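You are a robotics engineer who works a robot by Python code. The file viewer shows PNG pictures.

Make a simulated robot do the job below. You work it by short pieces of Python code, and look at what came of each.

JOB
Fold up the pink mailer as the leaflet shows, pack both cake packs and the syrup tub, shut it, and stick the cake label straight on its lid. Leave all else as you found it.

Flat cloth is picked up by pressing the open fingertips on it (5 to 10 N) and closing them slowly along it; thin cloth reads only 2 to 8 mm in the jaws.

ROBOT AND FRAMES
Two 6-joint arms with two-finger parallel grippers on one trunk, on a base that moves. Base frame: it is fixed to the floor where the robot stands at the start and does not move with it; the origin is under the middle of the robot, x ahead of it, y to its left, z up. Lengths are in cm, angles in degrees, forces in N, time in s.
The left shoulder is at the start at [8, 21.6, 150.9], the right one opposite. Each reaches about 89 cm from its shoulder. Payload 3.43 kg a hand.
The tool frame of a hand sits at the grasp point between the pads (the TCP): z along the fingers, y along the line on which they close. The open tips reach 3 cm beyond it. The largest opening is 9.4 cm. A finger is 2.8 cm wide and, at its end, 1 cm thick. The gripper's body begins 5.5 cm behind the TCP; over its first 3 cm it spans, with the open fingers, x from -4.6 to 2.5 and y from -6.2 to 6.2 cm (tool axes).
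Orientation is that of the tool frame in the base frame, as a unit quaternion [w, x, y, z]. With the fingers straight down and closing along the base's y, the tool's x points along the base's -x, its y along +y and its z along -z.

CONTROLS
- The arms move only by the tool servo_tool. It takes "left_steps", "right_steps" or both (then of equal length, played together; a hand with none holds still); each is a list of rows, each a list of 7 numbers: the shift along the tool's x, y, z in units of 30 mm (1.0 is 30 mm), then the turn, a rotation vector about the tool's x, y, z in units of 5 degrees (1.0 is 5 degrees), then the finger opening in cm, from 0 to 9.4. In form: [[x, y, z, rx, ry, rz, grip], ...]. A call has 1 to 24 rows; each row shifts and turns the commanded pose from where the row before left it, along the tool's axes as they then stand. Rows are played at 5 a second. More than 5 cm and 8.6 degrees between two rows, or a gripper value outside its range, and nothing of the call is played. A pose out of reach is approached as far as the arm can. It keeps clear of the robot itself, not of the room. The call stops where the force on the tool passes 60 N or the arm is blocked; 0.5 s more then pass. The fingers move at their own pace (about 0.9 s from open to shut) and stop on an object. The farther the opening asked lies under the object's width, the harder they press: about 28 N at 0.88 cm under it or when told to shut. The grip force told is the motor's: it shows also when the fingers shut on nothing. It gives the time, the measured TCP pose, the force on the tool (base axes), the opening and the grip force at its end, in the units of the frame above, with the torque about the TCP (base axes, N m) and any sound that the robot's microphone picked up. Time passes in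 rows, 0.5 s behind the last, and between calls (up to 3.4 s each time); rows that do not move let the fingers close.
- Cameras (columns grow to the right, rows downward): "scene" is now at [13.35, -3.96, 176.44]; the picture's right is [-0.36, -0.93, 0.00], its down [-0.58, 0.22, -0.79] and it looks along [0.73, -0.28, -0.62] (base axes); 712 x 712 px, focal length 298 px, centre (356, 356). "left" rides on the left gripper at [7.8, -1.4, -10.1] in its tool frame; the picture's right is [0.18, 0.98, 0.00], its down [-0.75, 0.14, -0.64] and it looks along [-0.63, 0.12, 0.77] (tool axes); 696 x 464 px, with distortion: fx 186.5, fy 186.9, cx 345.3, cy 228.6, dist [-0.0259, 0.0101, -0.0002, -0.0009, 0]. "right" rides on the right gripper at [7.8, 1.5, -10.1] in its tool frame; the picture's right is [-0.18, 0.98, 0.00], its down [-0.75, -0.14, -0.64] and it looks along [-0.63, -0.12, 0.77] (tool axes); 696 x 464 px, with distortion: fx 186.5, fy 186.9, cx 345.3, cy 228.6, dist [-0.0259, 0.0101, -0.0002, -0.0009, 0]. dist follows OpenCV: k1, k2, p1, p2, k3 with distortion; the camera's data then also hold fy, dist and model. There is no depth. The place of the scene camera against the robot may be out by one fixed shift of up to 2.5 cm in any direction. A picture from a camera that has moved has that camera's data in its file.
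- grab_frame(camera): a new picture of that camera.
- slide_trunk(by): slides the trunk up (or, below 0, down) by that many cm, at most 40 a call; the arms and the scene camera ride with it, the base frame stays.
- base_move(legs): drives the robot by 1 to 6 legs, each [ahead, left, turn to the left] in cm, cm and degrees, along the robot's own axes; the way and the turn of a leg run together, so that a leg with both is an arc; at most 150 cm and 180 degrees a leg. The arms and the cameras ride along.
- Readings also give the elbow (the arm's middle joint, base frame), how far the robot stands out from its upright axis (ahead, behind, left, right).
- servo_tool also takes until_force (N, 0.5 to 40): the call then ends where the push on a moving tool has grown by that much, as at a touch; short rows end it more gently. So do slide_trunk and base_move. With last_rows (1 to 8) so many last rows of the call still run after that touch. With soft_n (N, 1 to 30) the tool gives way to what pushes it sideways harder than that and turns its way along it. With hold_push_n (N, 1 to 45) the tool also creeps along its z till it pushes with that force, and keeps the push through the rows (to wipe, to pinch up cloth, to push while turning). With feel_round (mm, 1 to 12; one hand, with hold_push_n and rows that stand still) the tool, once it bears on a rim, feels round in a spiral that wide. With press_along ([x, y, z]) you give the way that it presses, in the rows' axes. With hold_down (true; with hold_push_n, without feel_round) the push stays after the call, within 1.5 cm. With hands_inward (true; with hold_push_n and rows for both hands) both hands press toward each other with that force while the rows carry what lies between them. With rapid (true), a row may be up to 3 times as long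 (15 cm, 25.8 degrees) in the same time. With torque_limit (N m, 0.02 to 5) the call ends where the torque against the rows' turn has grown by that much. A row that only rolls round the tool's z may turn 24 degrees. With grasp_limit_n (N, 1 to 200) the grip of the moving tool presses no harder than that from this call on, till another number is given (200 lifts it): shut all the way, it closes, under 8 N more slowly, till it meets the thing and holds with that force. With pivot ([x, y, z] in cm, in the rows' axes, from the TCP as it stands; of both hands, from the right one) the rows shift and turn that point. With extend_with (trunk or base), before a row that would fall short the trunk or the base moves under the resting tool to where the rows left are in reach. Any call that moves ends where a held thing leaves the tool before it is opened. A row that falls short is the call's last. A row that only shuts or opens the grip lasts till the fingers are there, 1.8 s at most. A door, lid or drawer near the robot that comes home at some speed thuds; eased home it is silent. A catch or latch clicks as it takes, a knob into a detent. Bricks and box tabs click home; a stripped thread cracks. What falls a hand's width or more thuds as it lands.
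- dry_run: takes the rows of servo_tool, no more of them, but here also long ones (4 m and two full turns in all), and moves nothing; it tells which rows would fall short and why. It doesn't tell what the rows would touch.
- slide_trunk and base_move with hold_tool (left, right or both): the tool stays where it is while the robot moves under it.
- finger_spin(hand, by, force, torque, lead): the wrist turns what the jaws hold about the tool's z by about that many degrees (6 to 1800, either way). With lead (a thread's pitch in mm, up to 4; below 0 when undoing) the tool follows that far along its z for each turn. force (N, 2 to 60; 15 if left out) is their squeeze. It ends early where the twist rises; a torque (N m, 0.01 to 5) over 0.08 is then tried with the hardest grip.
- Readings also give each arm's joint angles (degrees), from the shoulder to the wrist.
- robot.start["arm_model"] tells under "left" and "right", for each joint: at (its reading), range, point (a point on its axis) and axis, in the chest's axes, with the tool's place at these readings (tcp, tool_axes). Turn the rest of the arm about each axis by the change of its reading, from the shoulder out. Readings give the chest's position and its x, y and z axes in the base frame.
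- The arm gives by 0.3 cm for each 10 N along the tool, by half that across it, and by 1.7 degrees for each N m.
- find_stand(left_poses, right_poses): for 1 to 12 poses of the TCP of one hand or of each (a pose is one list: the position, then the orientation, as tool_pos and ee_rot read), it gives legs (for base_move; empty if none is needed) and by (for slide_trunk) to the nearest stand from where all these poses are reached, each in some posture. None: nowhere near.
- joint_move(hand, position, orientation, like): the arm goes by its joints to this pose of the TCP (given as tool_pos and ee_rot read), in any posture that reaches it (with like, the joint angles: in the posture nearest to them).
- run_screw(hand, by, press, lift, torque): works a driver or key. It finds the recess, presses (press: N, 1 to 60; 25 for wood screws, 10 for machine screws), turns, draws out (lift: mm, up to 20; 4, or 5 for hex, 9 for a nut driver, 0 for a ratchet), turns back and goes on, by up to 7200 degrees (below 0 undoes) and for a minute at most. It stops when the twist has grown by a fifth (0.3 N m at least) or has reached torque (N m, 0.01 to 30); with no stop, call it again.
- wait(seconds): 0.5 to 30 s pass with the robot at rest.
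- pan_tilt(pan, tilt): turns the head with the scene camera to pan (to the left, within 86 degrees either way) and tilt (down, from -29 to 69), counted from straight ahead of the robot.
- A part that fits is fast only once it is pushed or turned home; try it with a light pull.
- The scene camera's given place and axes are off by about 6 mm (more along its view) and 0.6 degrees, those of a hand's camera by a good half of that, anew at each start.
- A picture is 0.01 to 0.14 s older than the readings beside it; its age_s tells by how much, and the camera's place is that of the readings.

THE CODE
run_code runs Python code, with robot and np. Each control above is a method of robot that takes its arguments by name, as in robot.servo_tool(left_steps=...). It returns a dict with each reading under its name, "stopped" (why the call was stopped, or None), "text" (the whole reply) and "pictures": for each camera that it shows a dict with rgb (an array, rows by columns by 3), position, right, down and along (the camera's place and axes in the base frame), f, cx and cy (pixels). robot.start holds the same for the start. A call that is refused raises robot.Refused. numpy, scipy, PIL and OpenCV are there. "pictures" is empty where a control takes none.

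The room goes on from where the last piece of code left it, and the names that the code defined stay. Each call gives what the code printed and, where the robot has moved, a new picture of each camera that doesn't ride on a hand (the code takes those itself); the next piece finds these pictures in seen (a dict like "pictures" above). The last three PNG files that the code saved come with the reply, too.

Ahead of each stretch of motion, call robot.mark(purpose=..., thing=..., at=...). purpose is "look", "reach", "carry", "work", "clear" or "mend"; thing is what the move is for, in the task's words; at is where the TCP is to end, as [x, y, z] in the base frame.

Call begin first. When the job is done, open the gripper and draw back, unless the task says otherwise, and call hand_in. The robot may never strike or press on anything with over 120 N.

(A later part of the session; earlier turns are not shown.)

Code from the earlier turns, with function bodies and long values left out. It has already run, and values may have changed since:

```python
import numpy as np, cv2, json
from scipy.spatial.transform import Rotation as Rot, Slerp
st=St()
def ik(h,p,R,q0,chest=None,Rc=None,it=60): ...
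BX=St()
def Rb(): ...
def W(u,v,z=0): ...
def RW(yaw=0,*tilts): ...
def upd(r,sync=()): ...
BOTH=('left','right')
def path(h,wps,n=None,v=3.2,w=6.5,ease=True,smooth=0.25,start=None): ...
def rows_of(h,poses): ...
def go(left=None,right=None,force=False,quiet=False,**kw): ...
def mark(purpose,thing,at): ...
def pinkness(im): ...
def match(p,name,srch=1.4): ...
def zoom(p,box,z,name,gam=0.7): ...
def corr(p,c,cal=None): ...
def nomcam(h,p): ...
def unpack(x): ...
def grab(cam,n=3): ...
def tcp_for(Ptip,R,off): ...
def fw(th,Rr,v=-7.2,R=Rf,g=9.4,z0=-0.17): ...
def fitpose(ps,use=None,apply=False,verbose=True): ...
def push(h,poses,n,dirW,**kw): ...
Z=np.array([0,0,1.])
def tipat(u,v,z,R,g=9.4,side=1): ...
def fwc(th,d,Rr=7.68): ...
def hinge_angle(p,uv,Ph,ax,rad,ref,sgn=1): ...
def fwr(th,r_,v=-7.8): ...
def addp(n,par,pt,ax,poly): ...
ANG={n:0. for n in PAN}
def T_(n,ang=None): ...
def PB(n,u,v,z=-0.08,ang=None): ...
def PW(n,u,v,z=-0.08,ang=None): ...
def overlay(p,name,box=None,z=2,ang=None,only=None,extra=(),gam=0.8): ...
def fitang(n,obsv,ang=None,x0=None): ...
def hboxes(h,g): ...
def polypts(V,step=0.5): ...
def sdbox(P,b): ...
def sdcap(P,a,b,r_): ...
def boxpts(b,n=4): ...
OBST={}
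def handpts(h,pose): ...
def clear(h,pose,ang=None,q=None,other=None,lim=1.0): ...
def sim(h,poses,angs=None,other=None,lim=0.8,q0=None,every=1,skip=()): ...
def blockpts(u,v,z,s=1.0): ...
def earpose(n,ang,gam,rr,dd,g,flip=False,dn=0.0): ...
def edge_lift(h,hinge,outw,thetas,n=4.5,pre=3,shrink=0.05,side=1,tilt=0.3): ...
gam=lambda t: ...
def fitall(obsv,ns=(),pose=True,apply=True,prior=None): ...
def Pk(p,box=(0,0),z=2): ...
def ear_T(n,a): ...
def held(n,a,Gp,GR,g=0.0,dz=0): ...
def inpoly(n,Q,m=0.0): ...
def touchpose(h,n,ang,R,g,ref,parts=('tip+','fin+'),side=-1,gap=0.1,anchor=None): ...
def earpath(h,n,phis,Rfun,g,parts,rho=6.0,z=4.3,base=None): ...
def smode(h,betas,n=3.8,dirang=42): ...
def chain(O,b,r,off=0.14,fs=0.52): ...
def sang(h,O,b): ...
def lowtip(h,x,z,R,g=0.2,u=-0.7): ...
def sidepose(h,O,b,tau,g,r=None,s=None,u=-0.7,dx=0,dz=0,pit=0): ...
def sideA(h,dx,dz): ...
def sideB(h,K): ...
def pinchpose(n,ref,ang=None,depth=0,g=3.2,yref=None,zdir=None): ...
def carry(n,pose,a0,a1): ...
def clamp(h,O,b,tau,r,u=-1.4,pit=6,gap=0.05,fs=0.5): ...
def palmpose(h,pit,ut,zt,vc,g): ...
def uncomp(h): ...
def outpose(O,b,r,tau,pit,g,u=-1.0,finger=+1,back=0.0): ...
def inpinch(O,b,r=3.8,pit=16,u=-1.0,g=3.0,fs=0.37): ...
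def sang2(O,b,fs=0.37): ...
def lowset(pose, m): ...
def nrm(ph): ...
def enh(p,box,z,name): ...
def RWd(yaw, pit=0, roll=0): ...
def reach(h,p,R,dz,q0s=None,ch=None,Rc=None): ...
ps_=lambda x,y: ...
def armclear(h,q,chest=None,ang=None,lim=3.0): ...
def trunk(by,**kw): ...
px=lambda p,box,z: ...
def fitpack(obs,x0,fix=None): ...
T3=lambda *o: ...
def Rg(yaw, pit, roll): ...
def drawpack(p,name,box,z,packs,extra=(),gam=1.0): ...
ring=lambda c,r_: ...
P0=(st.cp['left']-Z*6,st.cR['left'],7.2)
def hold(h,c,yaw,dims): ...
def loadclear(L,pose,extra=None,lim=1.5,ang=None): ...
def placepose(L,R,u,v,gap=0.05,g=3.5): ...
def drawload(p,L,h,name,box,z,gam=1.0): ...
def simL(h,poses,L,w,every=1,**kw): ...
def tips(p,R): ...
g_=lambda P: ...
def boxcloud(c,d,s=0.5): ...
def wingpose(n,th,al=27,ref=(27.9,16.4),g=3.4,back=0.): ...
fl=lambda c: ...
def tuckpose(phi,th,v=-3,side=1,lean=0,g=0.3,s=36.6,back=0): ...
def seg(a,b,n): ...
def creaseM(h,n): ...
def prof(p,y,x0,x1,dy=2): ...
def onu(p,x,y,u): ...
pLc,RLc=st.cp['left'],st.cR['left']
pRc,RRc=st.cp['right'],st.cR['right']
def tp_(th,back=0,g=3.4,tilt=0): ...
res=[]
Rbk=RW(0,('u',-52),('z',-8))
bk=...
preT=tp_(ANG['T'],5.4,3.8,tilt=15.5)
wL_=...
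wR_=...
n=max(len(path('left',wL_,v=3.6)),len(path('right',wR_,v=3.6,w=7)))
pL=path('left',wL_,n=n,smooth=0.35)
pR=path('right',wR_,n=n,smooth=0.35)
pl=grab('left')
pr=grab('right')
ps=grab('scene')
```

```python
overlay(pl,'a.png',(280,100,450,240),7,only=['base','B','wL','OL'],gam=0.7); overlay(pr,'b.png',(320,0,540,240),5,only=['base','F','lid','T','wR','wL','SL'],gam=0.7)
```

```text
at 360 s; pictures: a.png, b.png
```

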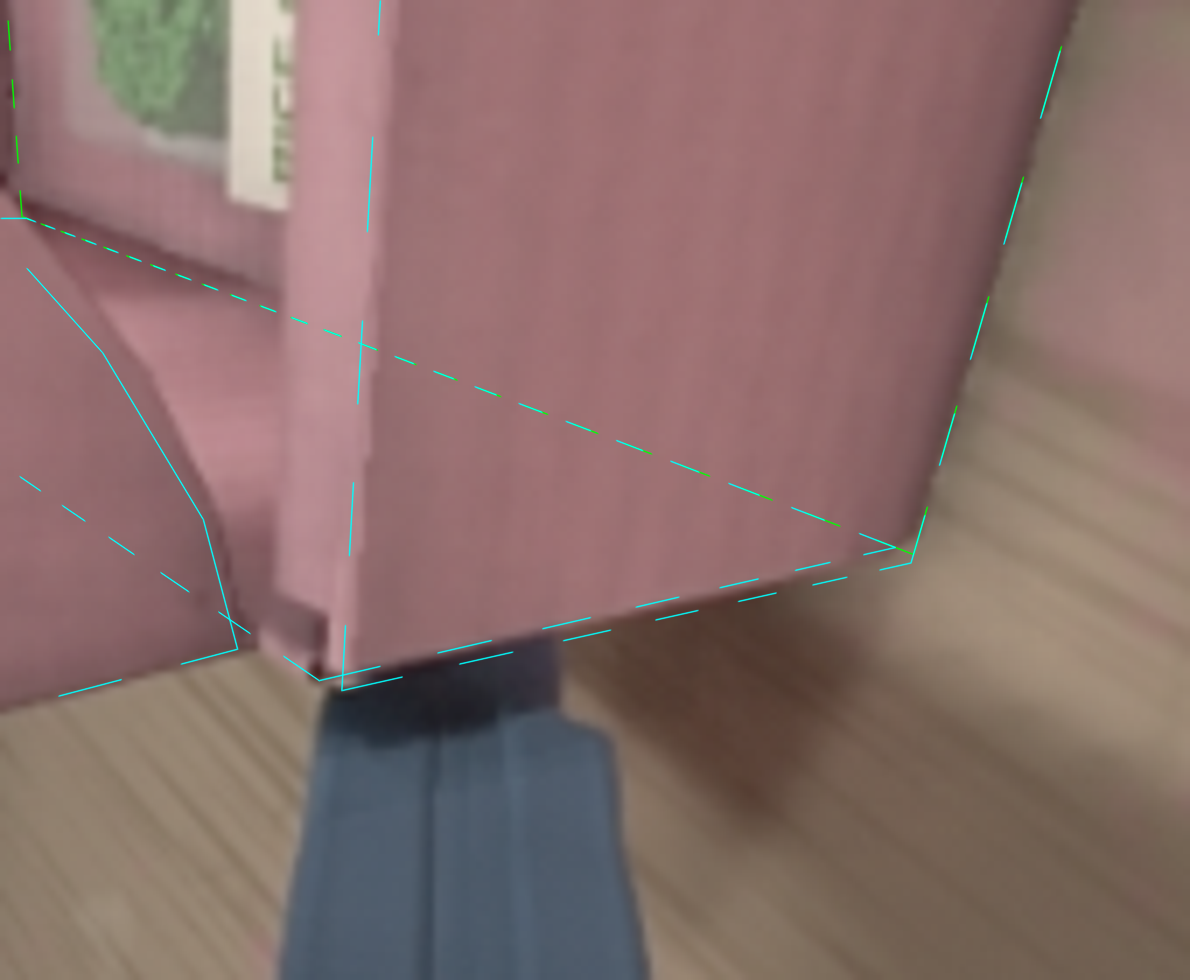

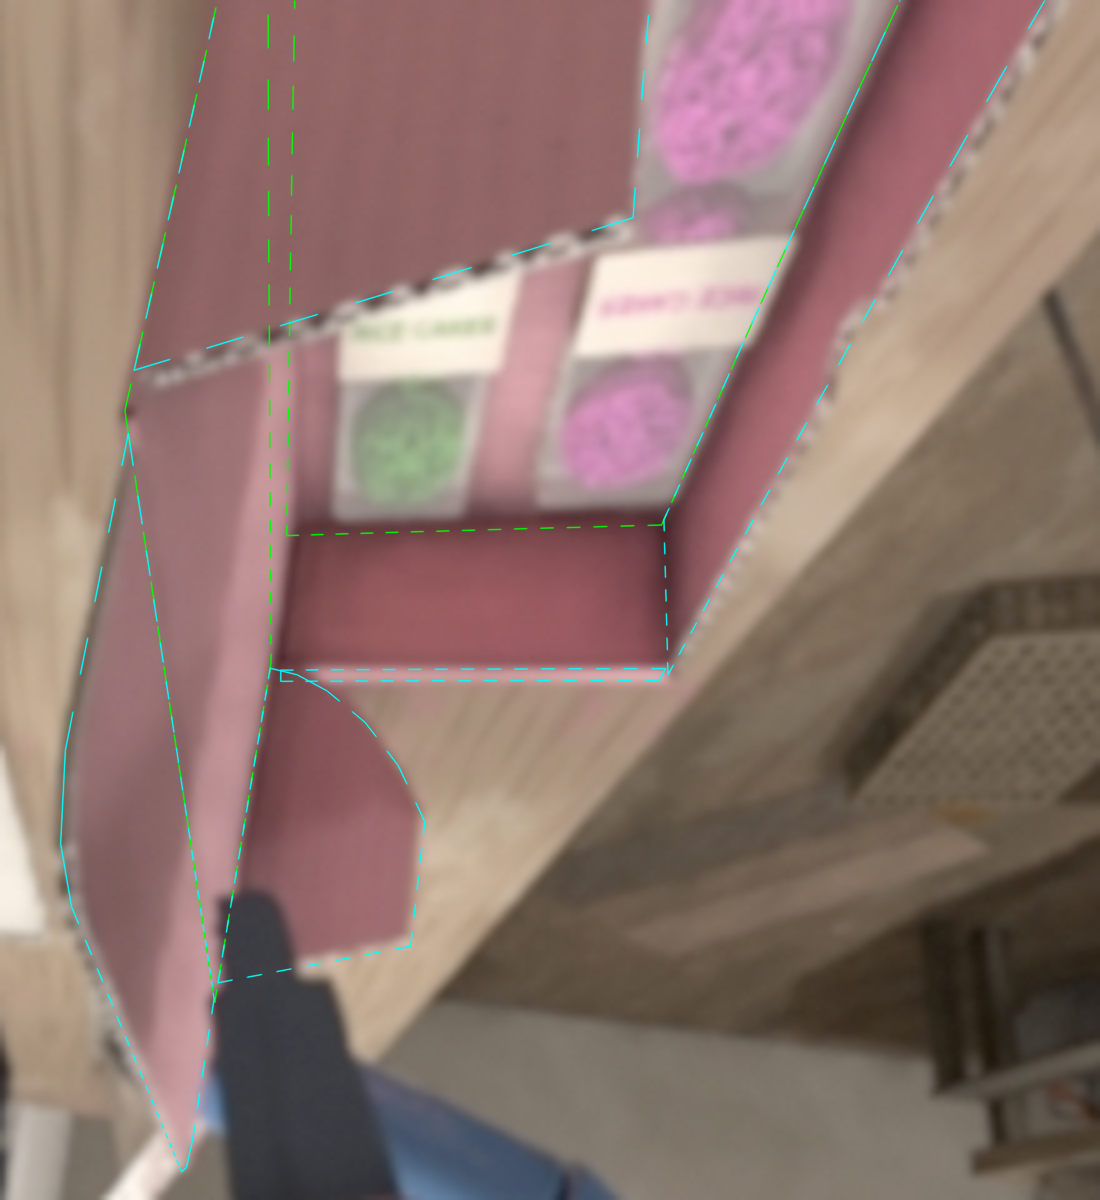

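```python
BX.O=BX.O+Rb()@[-0.18,0.1,0]; ANG['lid']=-3.4
OBST['pink']=boxcloud([-4.05,2.2,0.9],(5.25,14.85,1.8))
upd(st.r,BOTH)
gT_=tp_(7,0,2.6)
aR=path('right',[gT_],n=4); aL=path('left',[(st.cp['left']+Rb()@[-0.3,0,0],None,None)],n=4)
q=sim('right',aR+[(gT_[0],gT_[1],2.6)],None)
ths=seg(7,92,13)+seg(92,58,6)
fR=[tp_(t,0,0.65) for t in ths]
q=sim('right',fR,[{'T':t} for t in ths],q0=q,skip=('tip+/T','tip-/T','fin+/T','fin-/T'),lim=1.5,other=aL[-1])
```

```text
0 [ 8.5 -8.8 32.6] q [   2   25  100   41 -115  -84] dq1  {}
1 [ 8.6 -7.6 31.1] q [   1   25   96   40 -114  -82] dq3  {'tip-/T': 0.77, 'fin-/T': 0.78}
2 [ 8.7 -6.5 29.6] q [  -1   26   93   39 -114  -81] dq3  {'tip-/T': 0.51, 'fin-/T': 0.51}
3 [ 8.8 -6.  29. ] q [  -1   26   91   39 -114  -81] dq1  {'tip-/T': 0.55, 'fin-/T': 0.47}
4 [ 8.8 -6.  29. ] q [  -1   26   91   39 -114  -81] dq0  {'tip-/T': 0.55, 'fin-/T': 0.47}
0 [ 8.5 -6.  29. ] q [  -1   25   94   39 -113  -82] dq2  {}
1 [ 7.8 -6.  28.9] q [  -1   21   99   39 -109  -85] dq5  {}
2 [ 7.1 -6.  28.7] q [   0   16  105   39 -103  -89] dq5  {}
3 [ 6.4 -6.  28.4] q [  0  11 109  39 -97 -94] dq6  {}
4 [ 5.7 -6.  28. ] q [   1    7  112   40  -91 -100] dq6  {}
5 [ 5.1 -6.  27.5] q [   1    2  114   42  -83 -106] dq7  {}
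6 [ 4.5 -6.  27. ] q [   2   -2  115   44  -75 -113] dq7  {}
7 [ 4.1 -6.  26.3] q [   3   -5  114   49  -68 -122] dq8  {}
8 [ 3.7 -6.  25.7] q [   3   -8  112   55  -60 -133] dq10  {}
9 [ 3.4 -6.  25. ] q [   4  -10  110   63  -54 -145] dq12  {}
10 [ 3.2 -6.  24.2] q [   4  -12  105   74  -50 -160] dq14  {}
11 [ 3.1 -6.  23.5] q [   4  -12  101   86  -48 -172] dq12 !!UNREACH 0.0 2.8 {}
12 [ 3.1 -6.  23.3] q [   4  -12   99   90  -48 -172] dq4 !!UNREACH 0.0 8.4 {}
13 [ 3.1 -6.  23.5] q [   4  -12  101   86  -48 -172] dq4 !!UNREACH 0.0 2.7 {}
14 [ 3.2 -6.  24.2] q [   4  -12  106   74  -50 -160] dq12  {}
15 [ 3.4 -6.  25. ] q [   4  -10  110   63  -54 -145] dq15  {}
16 [ 3.7 -6.  25.7] q [   3   -8  113   54  -61 -132] dq12  {}
17 [ 4.1 -6.  26.4] q [   3   -5  114   49  -68 -122] dq9  {}
18 [ 4.2 -6.  26.6] q [   2   -4  114   47  -70 -119] dq3  {}
at 360 s; pictures: none, as the robot has not moved
```

```python
r=go(right=aR+[(gT_[0],gT_[1],0.)]*2,left=aL)
print(st.w)
if 0.4<st.w['right']<0.9:
    upd(st.r,('right',))
    P0=(st.cp['right'].copy(),st.cR['right'].copy(),0.)
    ths=seg(7,84,11)+seg(84,53,5)
    fR=[carry('T',P0,{'T':7},{'T':t}) for t in ths]
    mark('work','tuck flap of the mailer',fR[-1][0])
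    r=go(right=fR,until_force=12)
    if not r['stopped']: r=go(right=[(st.cp['right'],st.cR['right'],3.6)]*2)
    ANG['T']=52.
pl=grab('left'); pr=grab('right'); ps=grab('scene')
overlay(pr,'b.png',(0,0,696,464),2,only=['base','lid','T','wR','wL','SR'],gam=0.7)
overlay(ps,'c.png',(310,325,460,460),8,only=['base','F','B','lid','T','wL','wR','SR','SL'])
overlay(pl,'a.png',(150,0,500,260),3,only=['base','B','lid','wL','OL'],gam=0.7)
```

```text
t 363.3 stopped: None
  left B [ 9.99 11.69  5.88] err [-0.15 -0.    0.01] dR 0.0 F [-0.09 -0.3  -0.5 ] M [ 0.01 -0.01  0.02] w 0.0 gf 10.1 q [  4.  26.   0.  41.  53. -79. -20.]
  right B [ 8.65 -6.06 29.18] err [-0.13 -0.06  0.16] dR 0.2 F [-0.9   0.07  0.9 ] M [-0.02  0.11 -0.01] w 0.66 gf 15.3 q [  -1.   26.    0.   92.   39. -114.  -80.]
  > left joints allow a turn about the tool's z of: [150.0, -190.0]
  > right joints allow a turn about the tool's z of: [250.0, -90.0]
  > stops so far: 1, the hardest at 110 N
{'left': 0.0, 'right': 0.66}
Traceback (most recent call last):
  File "code212", line 9, in <module>
    r=go(right=fR,until_force=12)
  File "code10", line 49, in go
    if np.linalg.norm(rr[:,:3],axis=1).max()*3>5 or np.linalg.norm(rr[:,3:6],axis=1).max()*5>8.6: raise Exception(f'{h} rows too long {np.linalg.norm(rr[:,:3],axis=1).max()*3} {np.linalg.norm(rr[:,3:6],axis=1).max()*5}')
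                                                                                                  ^^^^^^^^^^^^^^^^^^^^^^^^^^^^^^^^^^^^^^^^^^^^^^^^^^^^^^^^^^^^^^^^^^^^^^^^^^^^^^^^^^^^^^^^^^^^^^^^^^^^^^^^^^^^^^^^^^^^^^^^^^
Exception: right rows too long 0.9521974478254582 8.857142857142845
at 363 s; pictures: scene
```

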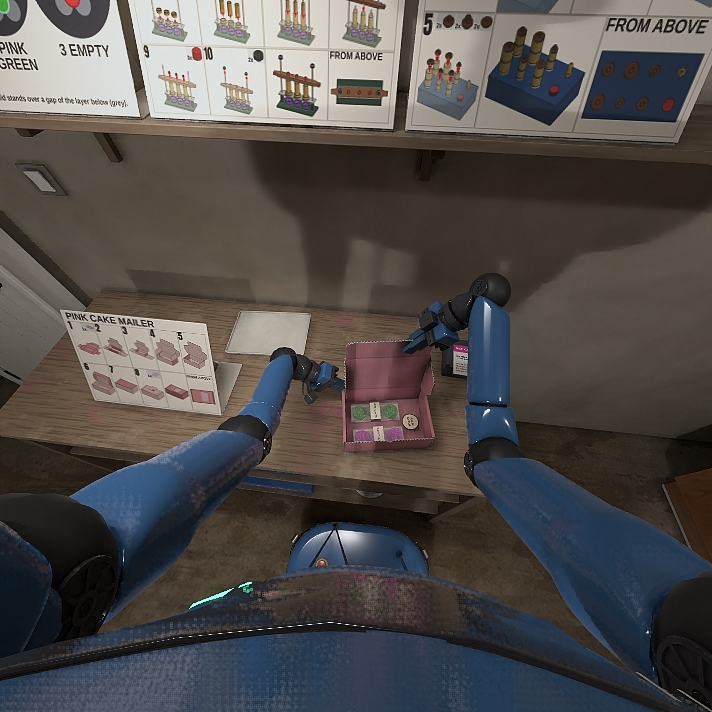

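```python
ths=seg(7,84,11)+seg(84,53,6)
fR=[carry('T',P0,{'T':7},{'T':t}) for t in ths]
r=go(right=fR,until_force=12)
if not r['stopped']:
    mark('clear','tuck flap of the mailer',st.p['right'])
    r=go(right=[(st.cp['right'],st.cR['right'],3.6)]*2)
ANG['T']=52.
pl=grab('left'); pr=grab('right'); ps=grab('scene')
overlay(pr,'b.png',(0,0,696,464),2,only=['base','lid','T','wR','wL','SR'],gam=0.7)
overlay(ps,'c.png',(310,325,460,460),8,only=['base','F','B','lid','T','wL','wR','SR','SL'])
overlay(pl,'a.png',(150,0,500,260),3,only=['base','B','lid','wL','OL'],gam=0.7)
```

```text
t 368.7 stopped: None
  left B [10.   11.67  5.88] err [-0.14 -0.02  0.01] dR 0.0 F [ 0.22 -0.59 -0.5 ] M [-0.02 -0.    0.  ] w 0.0 gf 9.9 q [  4.  26.   0.  41.  53. -79. -20.]
  right B [ 4.58 -6.   27.06] err [0.23 0.06 0.06] dR 0.7 F [ 1.11 -0.37  1.1 ] M [-0.06 -0.07  0.13] w 0.66 gf 15.1 q [   2.   -2.    0.  115.   44.  -75. -113.]
  > right joints allow a turn about the tool's z of: [280.0, -60.0]
  > stops so far: 1, the hardest at 110 N
t 369.6 stopped: None
  left B [ 9.99 11.7   5.89] err [-0.15  0.01  0.02] dR 0.0 F [-0.42  0.79 -0.2 ] M [ 0.   -0.01 -0.02] w 0.0 gf 9.7 q [  4.  26.   0.  41.  53. -79. -20.]
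  right B [ 4.41 -6.14 26.99] err [ 0.06 -0.07 -0.01] dR 0.4 F [-0.72  0.68  0.9 ] M [0.01 0.01 0.  ] w 3.58 gf 0.0 q [   2.   -2.    0.  115.   44.  -75. -113.]
  > right joints allow a turn about the tool's z of: [280.0, -60.0]
  > stops so far: 1, the hardest at 110 N
at 370 s; pictures: scene, b.png, c.png, a.png
```

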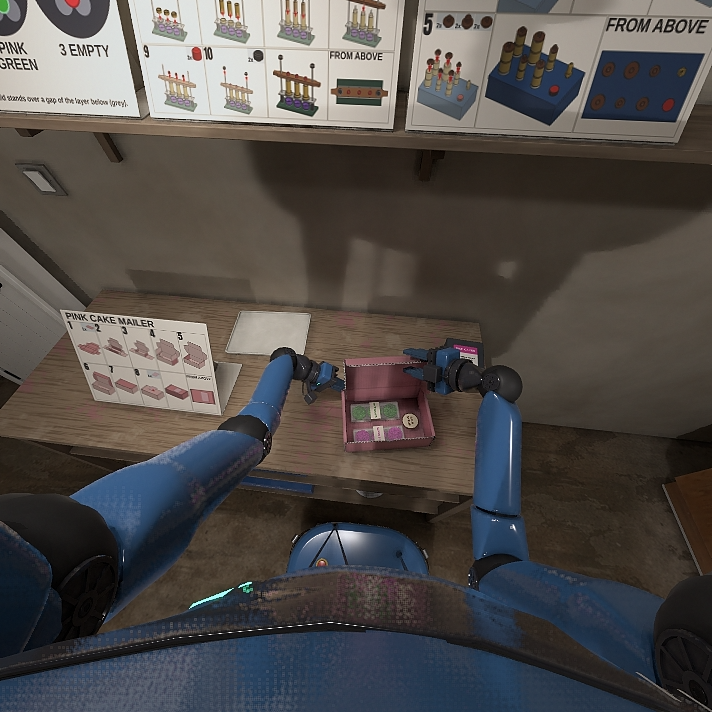

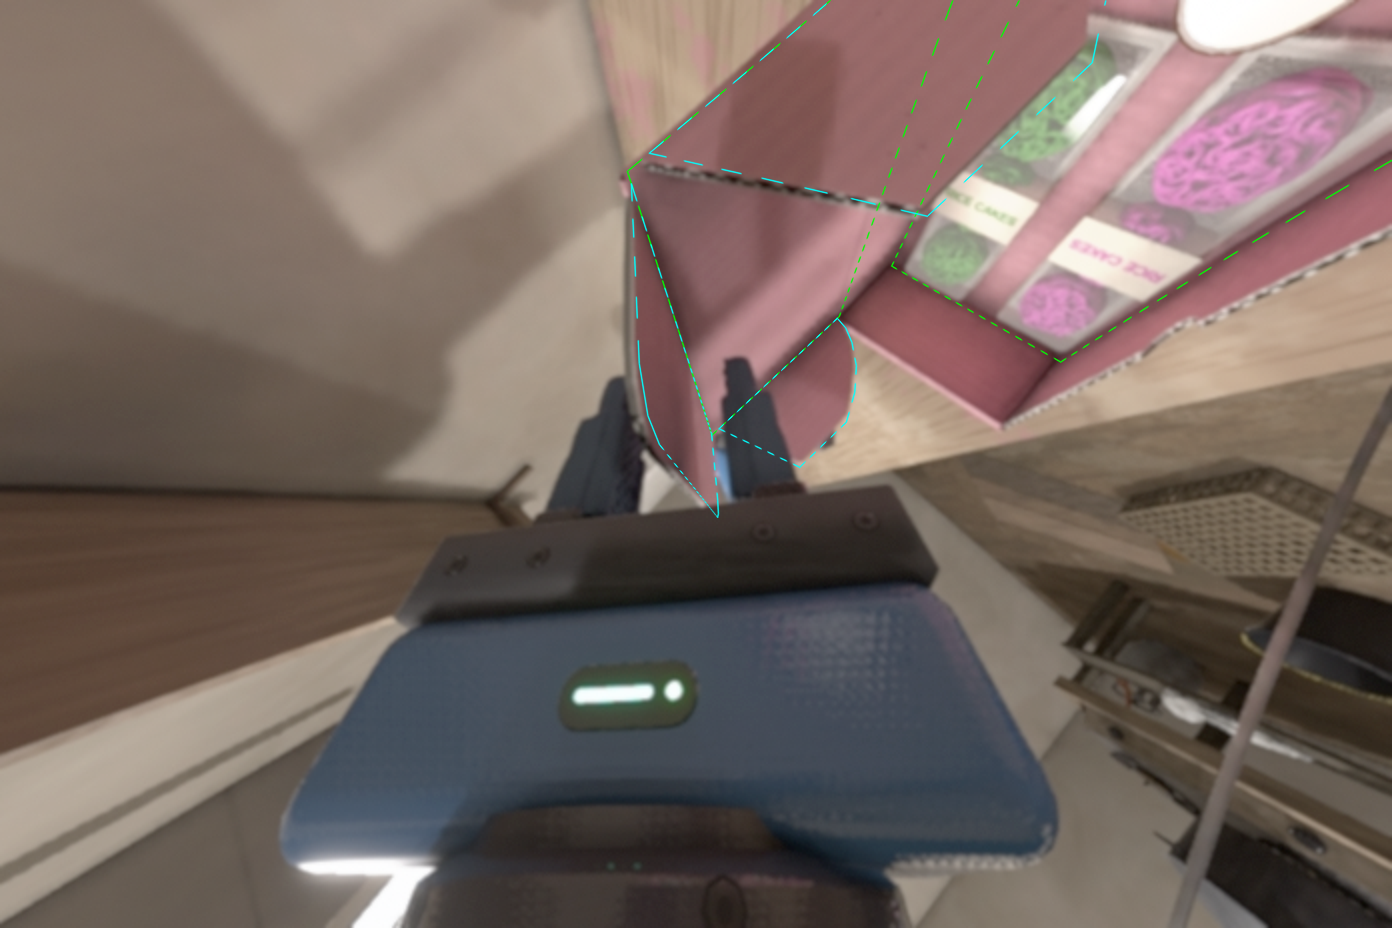

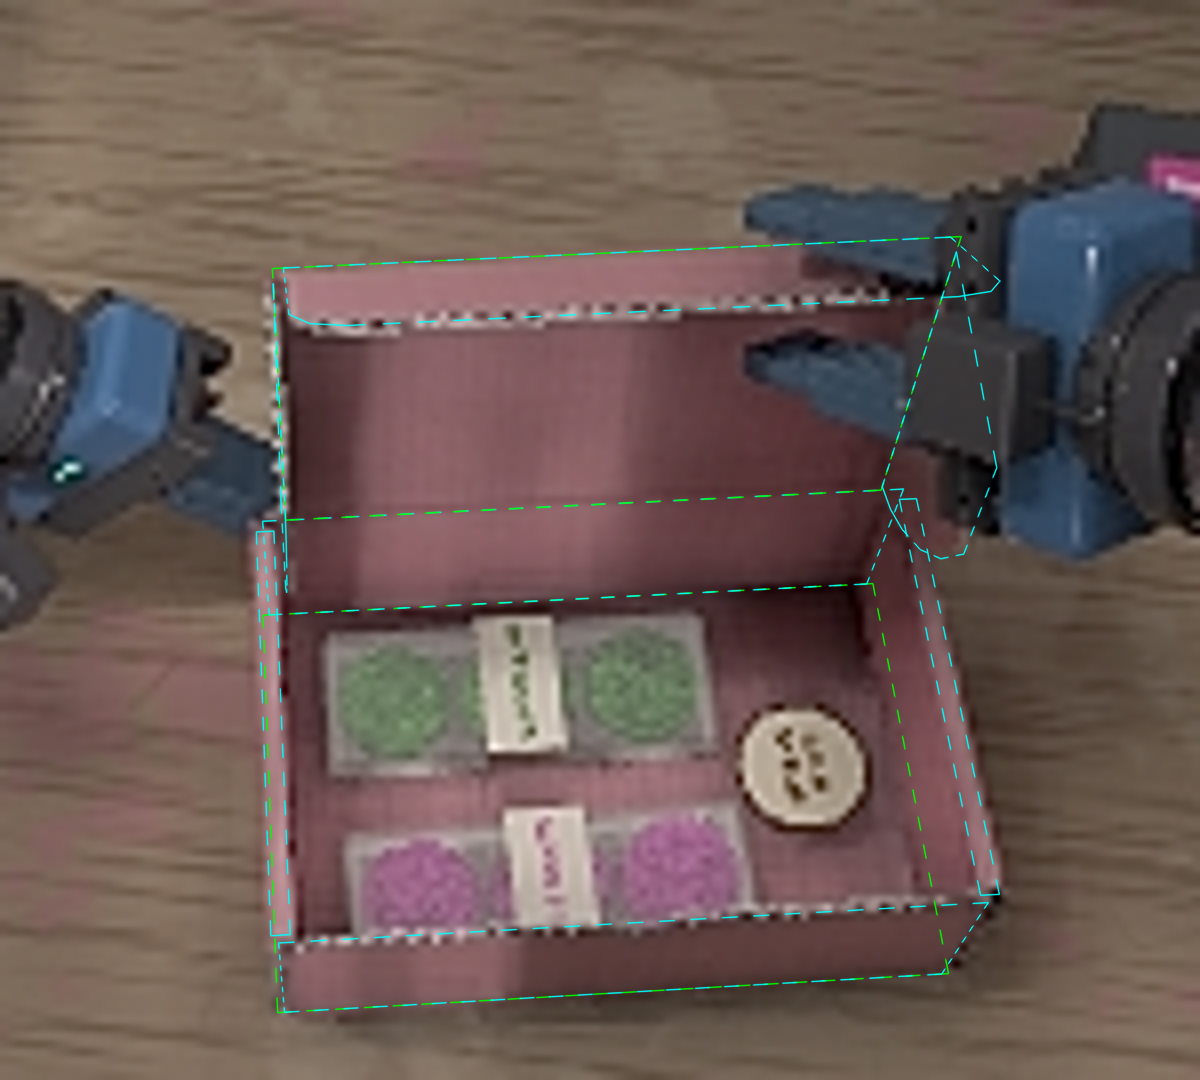

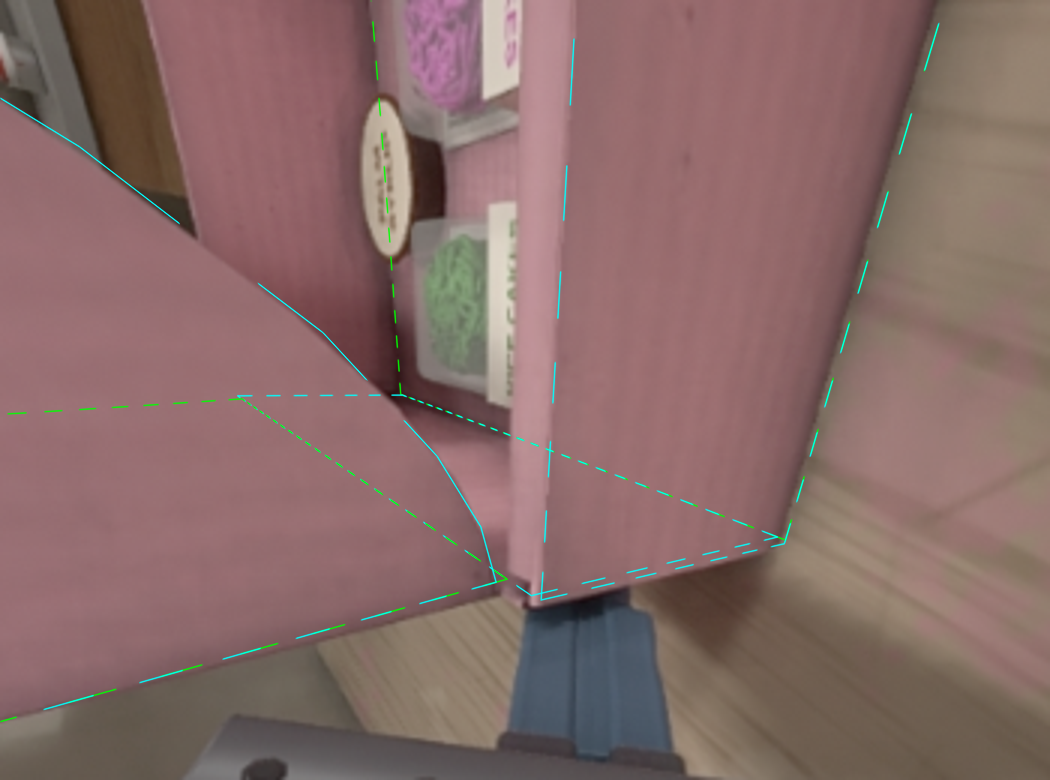

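```python
BX.O=BX.O+Rb()@[0.13,0,0]
def Rpsi(psi):
    s,c=np.sin(np.radians(psi)),np.cos(np.radians(psi)); z=np.array([s,0,-c]); x=np.array([0,-1.,0])
    return Rb()@np.c_[x,np.cross(z,x),z]
def pushpose(phi,th,psi=30,g=6.6,a=6.0,v=1.0,off=0.41):
    Rp_,tp=ear_T('T',{'lid':phi,'T':th}); R=Rpsi(psi); tau=phi+th+ANG['B']-90
    if tau<90+psi: Q=Rp_@[31+a,v,-0.08-off]+tp; e=[0,g/2+0.95,3]
    else: Q=Rp_@[31+a-0.95,v,-0.08-off]+tp; e=[0,g/2,3]
    return (Q-R@e,R,g)
upd(st.r,BOTH)
pRc,RRc=st.cp['right'],st.cR['right']
S0=pushpose(ANG['lid'],ANG['T']); S1=pushpose(ANG['lid'],ANG['T'],off=1.6,a=6.3)
Rm=Rot.from_matrix([RRc,S0[1]]).mean().as_matrix()
tr=path('right',[(pRc-RRc[:,2]*5.6,None,3.6),(W(0.5,-7,34.5),Rm,5.0),(S1[0]+Z*2.0+Rb()@[-0.5,-1,0],S0[1],6.6),S1],v=3.2,smooth=0.35)
q=sim('right',tr,None,other=(st.p['left'],st.R['left'],0),lim=1.3)
key=np.array([(ANG['lid'],52),(10,57),(20,62),(30,71),(40,84),(49,97),(56,106)])
def swing(key,n):
    s=np.r_[0,np.cumsum(np.hypot(np.diff(key[:,0])*0.3,np.diff(key[:,1])*0.09))]; t=np.array(seg(0,s[-1],n))
    return list(zip(np.interp(t,s,key[:,0]),np.interp(t,s,key[:,1])))
sw=swing(key,14); swp=[S0]+[pushpose(*k) for k in sw]; angs=[{}]+[{'lid':a,'T':b} for a,b in sw]
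q=sim('right',swp,angs,q0=q,other=(st.p['left'],st.R['left'],0),lim=1.3)
for a in angs[1::4]: print({k:float(v) for k,v in clear('left',(st.p['left'],st.R['left'],0),a,st.q['left'],None,1.5).items() if '/lid' in k or '/wL' in k or '/T' in k})
```

```text
0 [ 3.8 -6.6 27.4] q [   3   -2  116   45  -76 -113] dq1  {}
1 [ 2.4 -7.9 28.6] q [   6   -4  120   46  -80 -114] dq3  {}
2 [ 0.9 -9.  30.2] q [   8   -4  124   46  -84 -112] dq4  {}
3 [ 0.7 -8.5 31.6] q [   4   -3  129   37  -87 -104] dq8  {}
4 [ 0.6 -7.8 33. ] q [  0  -1 132  28 -91 -97] dq8  {}
5 [ 0.8 -6.8 34.3] q [ -6   2 134  19 -97 -91] dq8  {}
6 [ 2.5 -4.9 34.7] q [ -13    6  132   10 -101  -86] dq9  {}
7 [ 4.6 -2.7 34.9] q [ -19   12  126    1 -104  -82] dq8  {}
8 [ 6.6 -0.6 35. ] q [ -24   17  120   -7 -107  -79] dq7  {}
9 [ 7.5  0.7 33.8] q [ -26   18  116   -9 -105  -77] dq3  {}
10 [ 7.7  1.  33.2] q [ -27   18  115   -9 -104  -76] dq1  {}
0 [ 7.1  1.  32.1] q [ -27   16  115   -9 -103  -76] dq1  {'tip+/T': 0.4}
1 [ 6.5  1.  31.9] q [ -27   15  116   -9 -103  -76] dq1  {'tip+/T': 0.41}
2 [ 4.8  1.  31.5] q [ -28   13  119  -10 -103  -75] dq2  {'tip+/T': 0.42}
3 [ 3.1  1.  30.8] q [ -29   10  121  -10 -103  -74] dq2  {'tip+/T': 0.43}
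4 [ 1.5  1.  29.9] q [ -30    7  124  -11 -102  -74] dq2  {'tip+/T': 0.43}
5 [-0.   1.  28.8] q [ -31    4  125  -11 -101  -73] dq2  {'tip+/T': 0.43}
6 [-1.4  1.  27.6] q [-32   1 126 -12 -99 -71] dq3  {'tip+/T': 0.43}
7 [-2.7  1.  26.1] q [-33  -2 126 -12 -96 -70] dq2  {'tip+/T': 0.43}
8 [-3.7  1.  24.5] q [-34  -5 126 -12 -94 -69] dq2  {'tip+/T': 0.42}
9 [-4.4  1.  22.7] q [-34  -7 125 -12 -90 -68] dq3  {'tip+/T': 0.36}
10 [-4.9  1.  21.1] q [-35  -8 123 -13 -87 -66] dq3  {'tip+/T': 0.36}
11 [-5.2  1.  19.4] q [-35 -10 121 -13 -84 -66] dq2  {'tip-/lid': 1.25, 'tip+/T': 0.36}
12 [-5.3  1.  17.9] q [-35 -10 119 -13 -82 -65] dq2  {'tip-/lid': 1.1, 'tip+/T': 0.36}
13 [-5.3  1.  16.6] q [-35 -11 117 -13 -79 -64] dq2  {'tip-/lid': 0.97, 'tip+/T': 0.36}
14 [-5.3  1.  16.1] q [-35 -11 116 -13 -78 -64] dq0  {'tip-/lid': 0.96, 'tip+/T': 0.36}
{'tip-/lid': 1.3, 'fin-/lid': 0.55, 'fin-/wL': 0.7}
{'tip-/lid': 1.3, 'fin-/lid': 0.55, 'fin-/wL': 0.75}
{'tip-/lid': 1.3, 'fin-/lid': 0.55, 'fin-/wL': 0.78}
{'tip-/lid': 1.3, 'fin-/lid': 0.55, 'tip-/wL': 1.42, 'fin-/wL': 0.79}
at 370 s; pictures: none, as the robot has not moved
```

```python
VP=0.0
S0=pushpose(ANG['lid'],ANG['T'],v=VP); S1=pushpose(ANG['lid'],ANG['T'],off=1.5,a=6.2,v=VP)
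tr=path('right',[(pRc-RRc[:,2]*5.6,None,3.6),(W(0.5,-7,34.5),Rm,5.0),(S1[0]+Z*1.8+Rb()@[-0.5,-1,0],S0[1],6.6),S1],v=3.2,smooth=0.35)
swp=[S0]+[pushpose(*k,v=VP) for k in sw]
d=robot.dry_run(right_steps=rows_of('right',tr+swp[::2]+[pushpose(69,103,v=VP)])); print(d['text'][-600:])
```

```text
every row is in reach
at 370 s; pictures: scene
```

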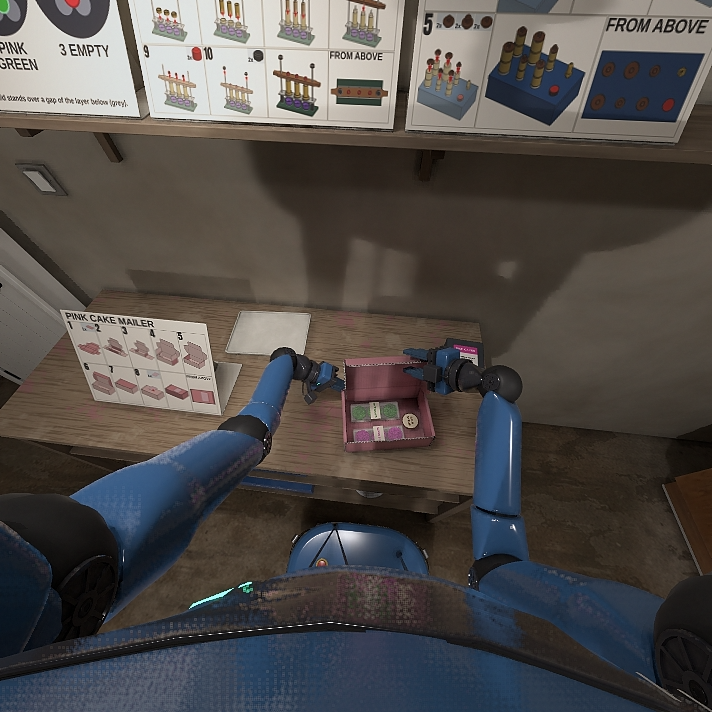

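```python
mark('reach','lid of the mailer',S0[0])
r=go(right=tr)
pl=grab('left'); pr=grab('right'); ps=grab('scene')
overlay(pr,'b.png',(100,0,600,330),2.6,only=['base','lid','T','wR','wL','F'],gam=0.7)
overlay(ps,'c.png',(310,325,460,460),8,only=['base','F','B','lid','T','wL','wR','SR','SL'])
```

```text
t 372.4 stopped: None
  left B [ 9.87 11.7   5.87] err [ 0.01  0.   -0.02] dR 0.0 F [-0.52  0.69 -0.1 ] M [0.01 0.01 0.02] w 0.0 gf 9.5 q [  4.  26.   0.  41.  53. -79. -20.]
  right B [ 7.68  0.15 33.07] err [0.02 0.15 0.04] dR 0.3 F [0.49 0.31 0.2 ] M [0.02 0.   0.  ] w 6.9 gf 0.1 q [ -25.   18.    0.  115.   -9. -104.  -78.]
  > right joints allow a turn about the tool's z of: [250.0, -90.0]
  > stops so far: 1, the hardest at 110 N
at 372 s; pictures: scene, b.png, c.png
```

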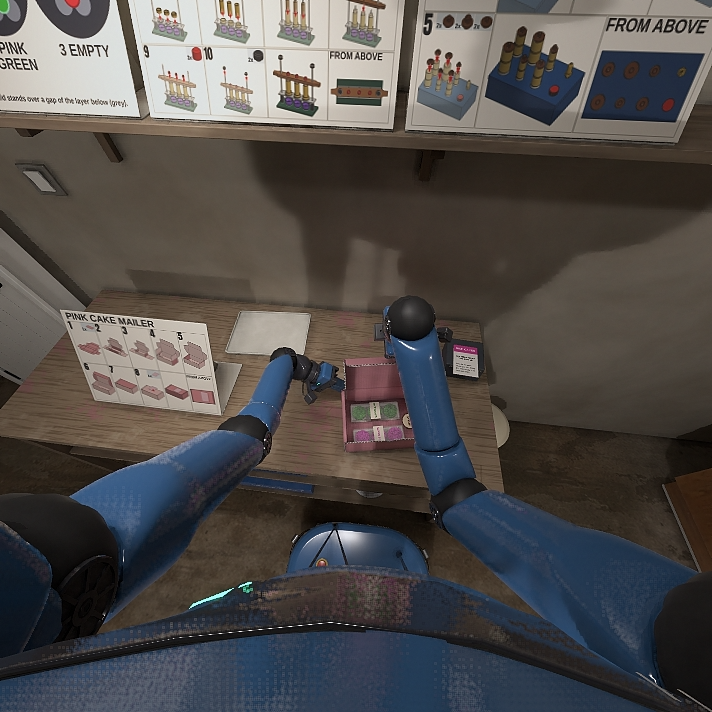

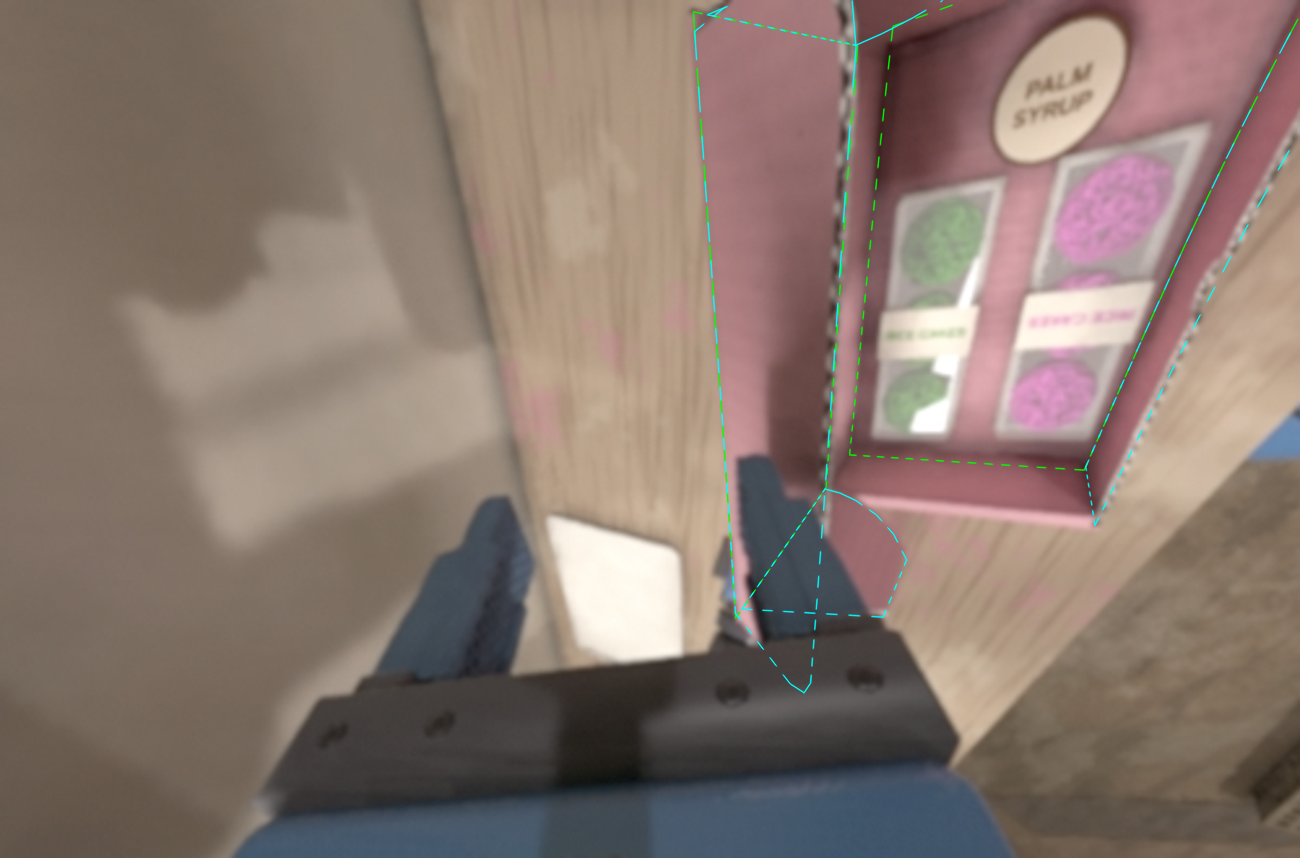

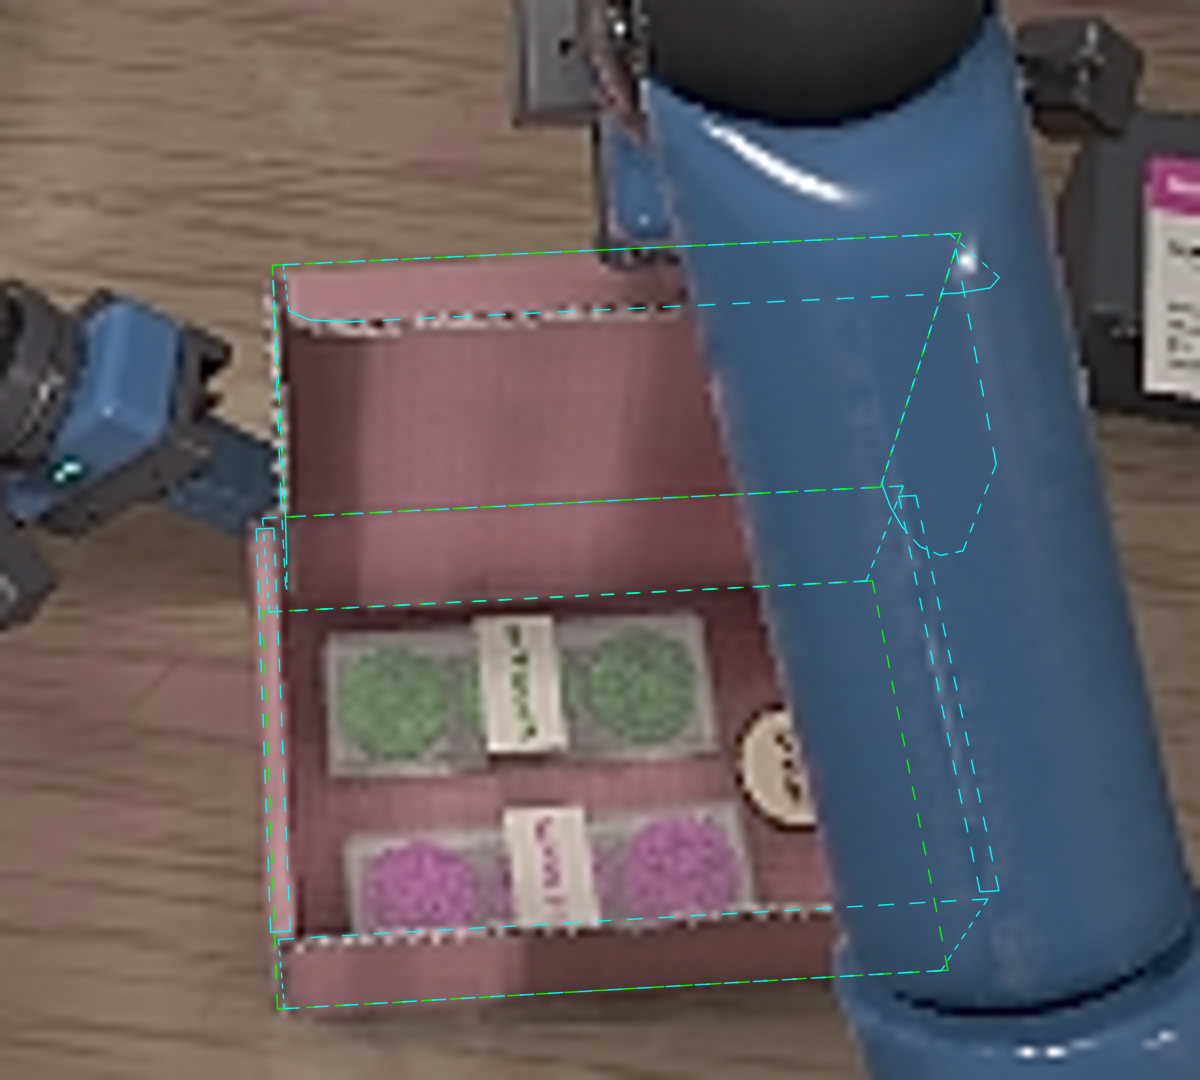

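```python
upd(st.r,('right',))
mark('work','lid of the mailer',swp[-1][0])
r=go(right=swp,until_force=9)
pl=grab('left'); pr=grab('right'); ps=grab('scene')
A1={'lid':56,'T':106}
overlay(pr,'b.png',(100,0,600,330),2.6,ang=A1,only=['lid','T','wR','F','SR','SL'],gam=0.7)
overlay(ps,'c.png',(310,355,460,470),8,ang=A1,only=['F','B','lid','T','SR','SL'])
overlay(pl,'a.png',(0,0,500,300),2.4,ang=A1,only=['lid','wL','OL'],gam=0.7)
```

```text
t 382.2 stopped: None
  left B [ 9.87 11.68  5.91] err [ 0.01 -0.02  0.02] dR 0.2 F [1.89 0.45 0.7 ] M [-0.03 -0.05  0.05] w 0.0 gf 9.7 q [  4.  26.   0.  41.  53. -79. -20.]
  right B [-5.5   0.05 15.94] err [-0.24  0.05 -0.15] dR 0.3 F [-2.57 -0.97  2.4 ] M [0.02 0.17 0.11] w 6.61 gf 1.3 q [-33. -11.   0. 116. -12. -78. -66.]
  > right joints allow a turn about the tool's z of: [230.0, -100.0]
  > stops so far: 1, the hardest at 110 N
at 382 s; pictures: scene, b.png, c.png, a.png
```

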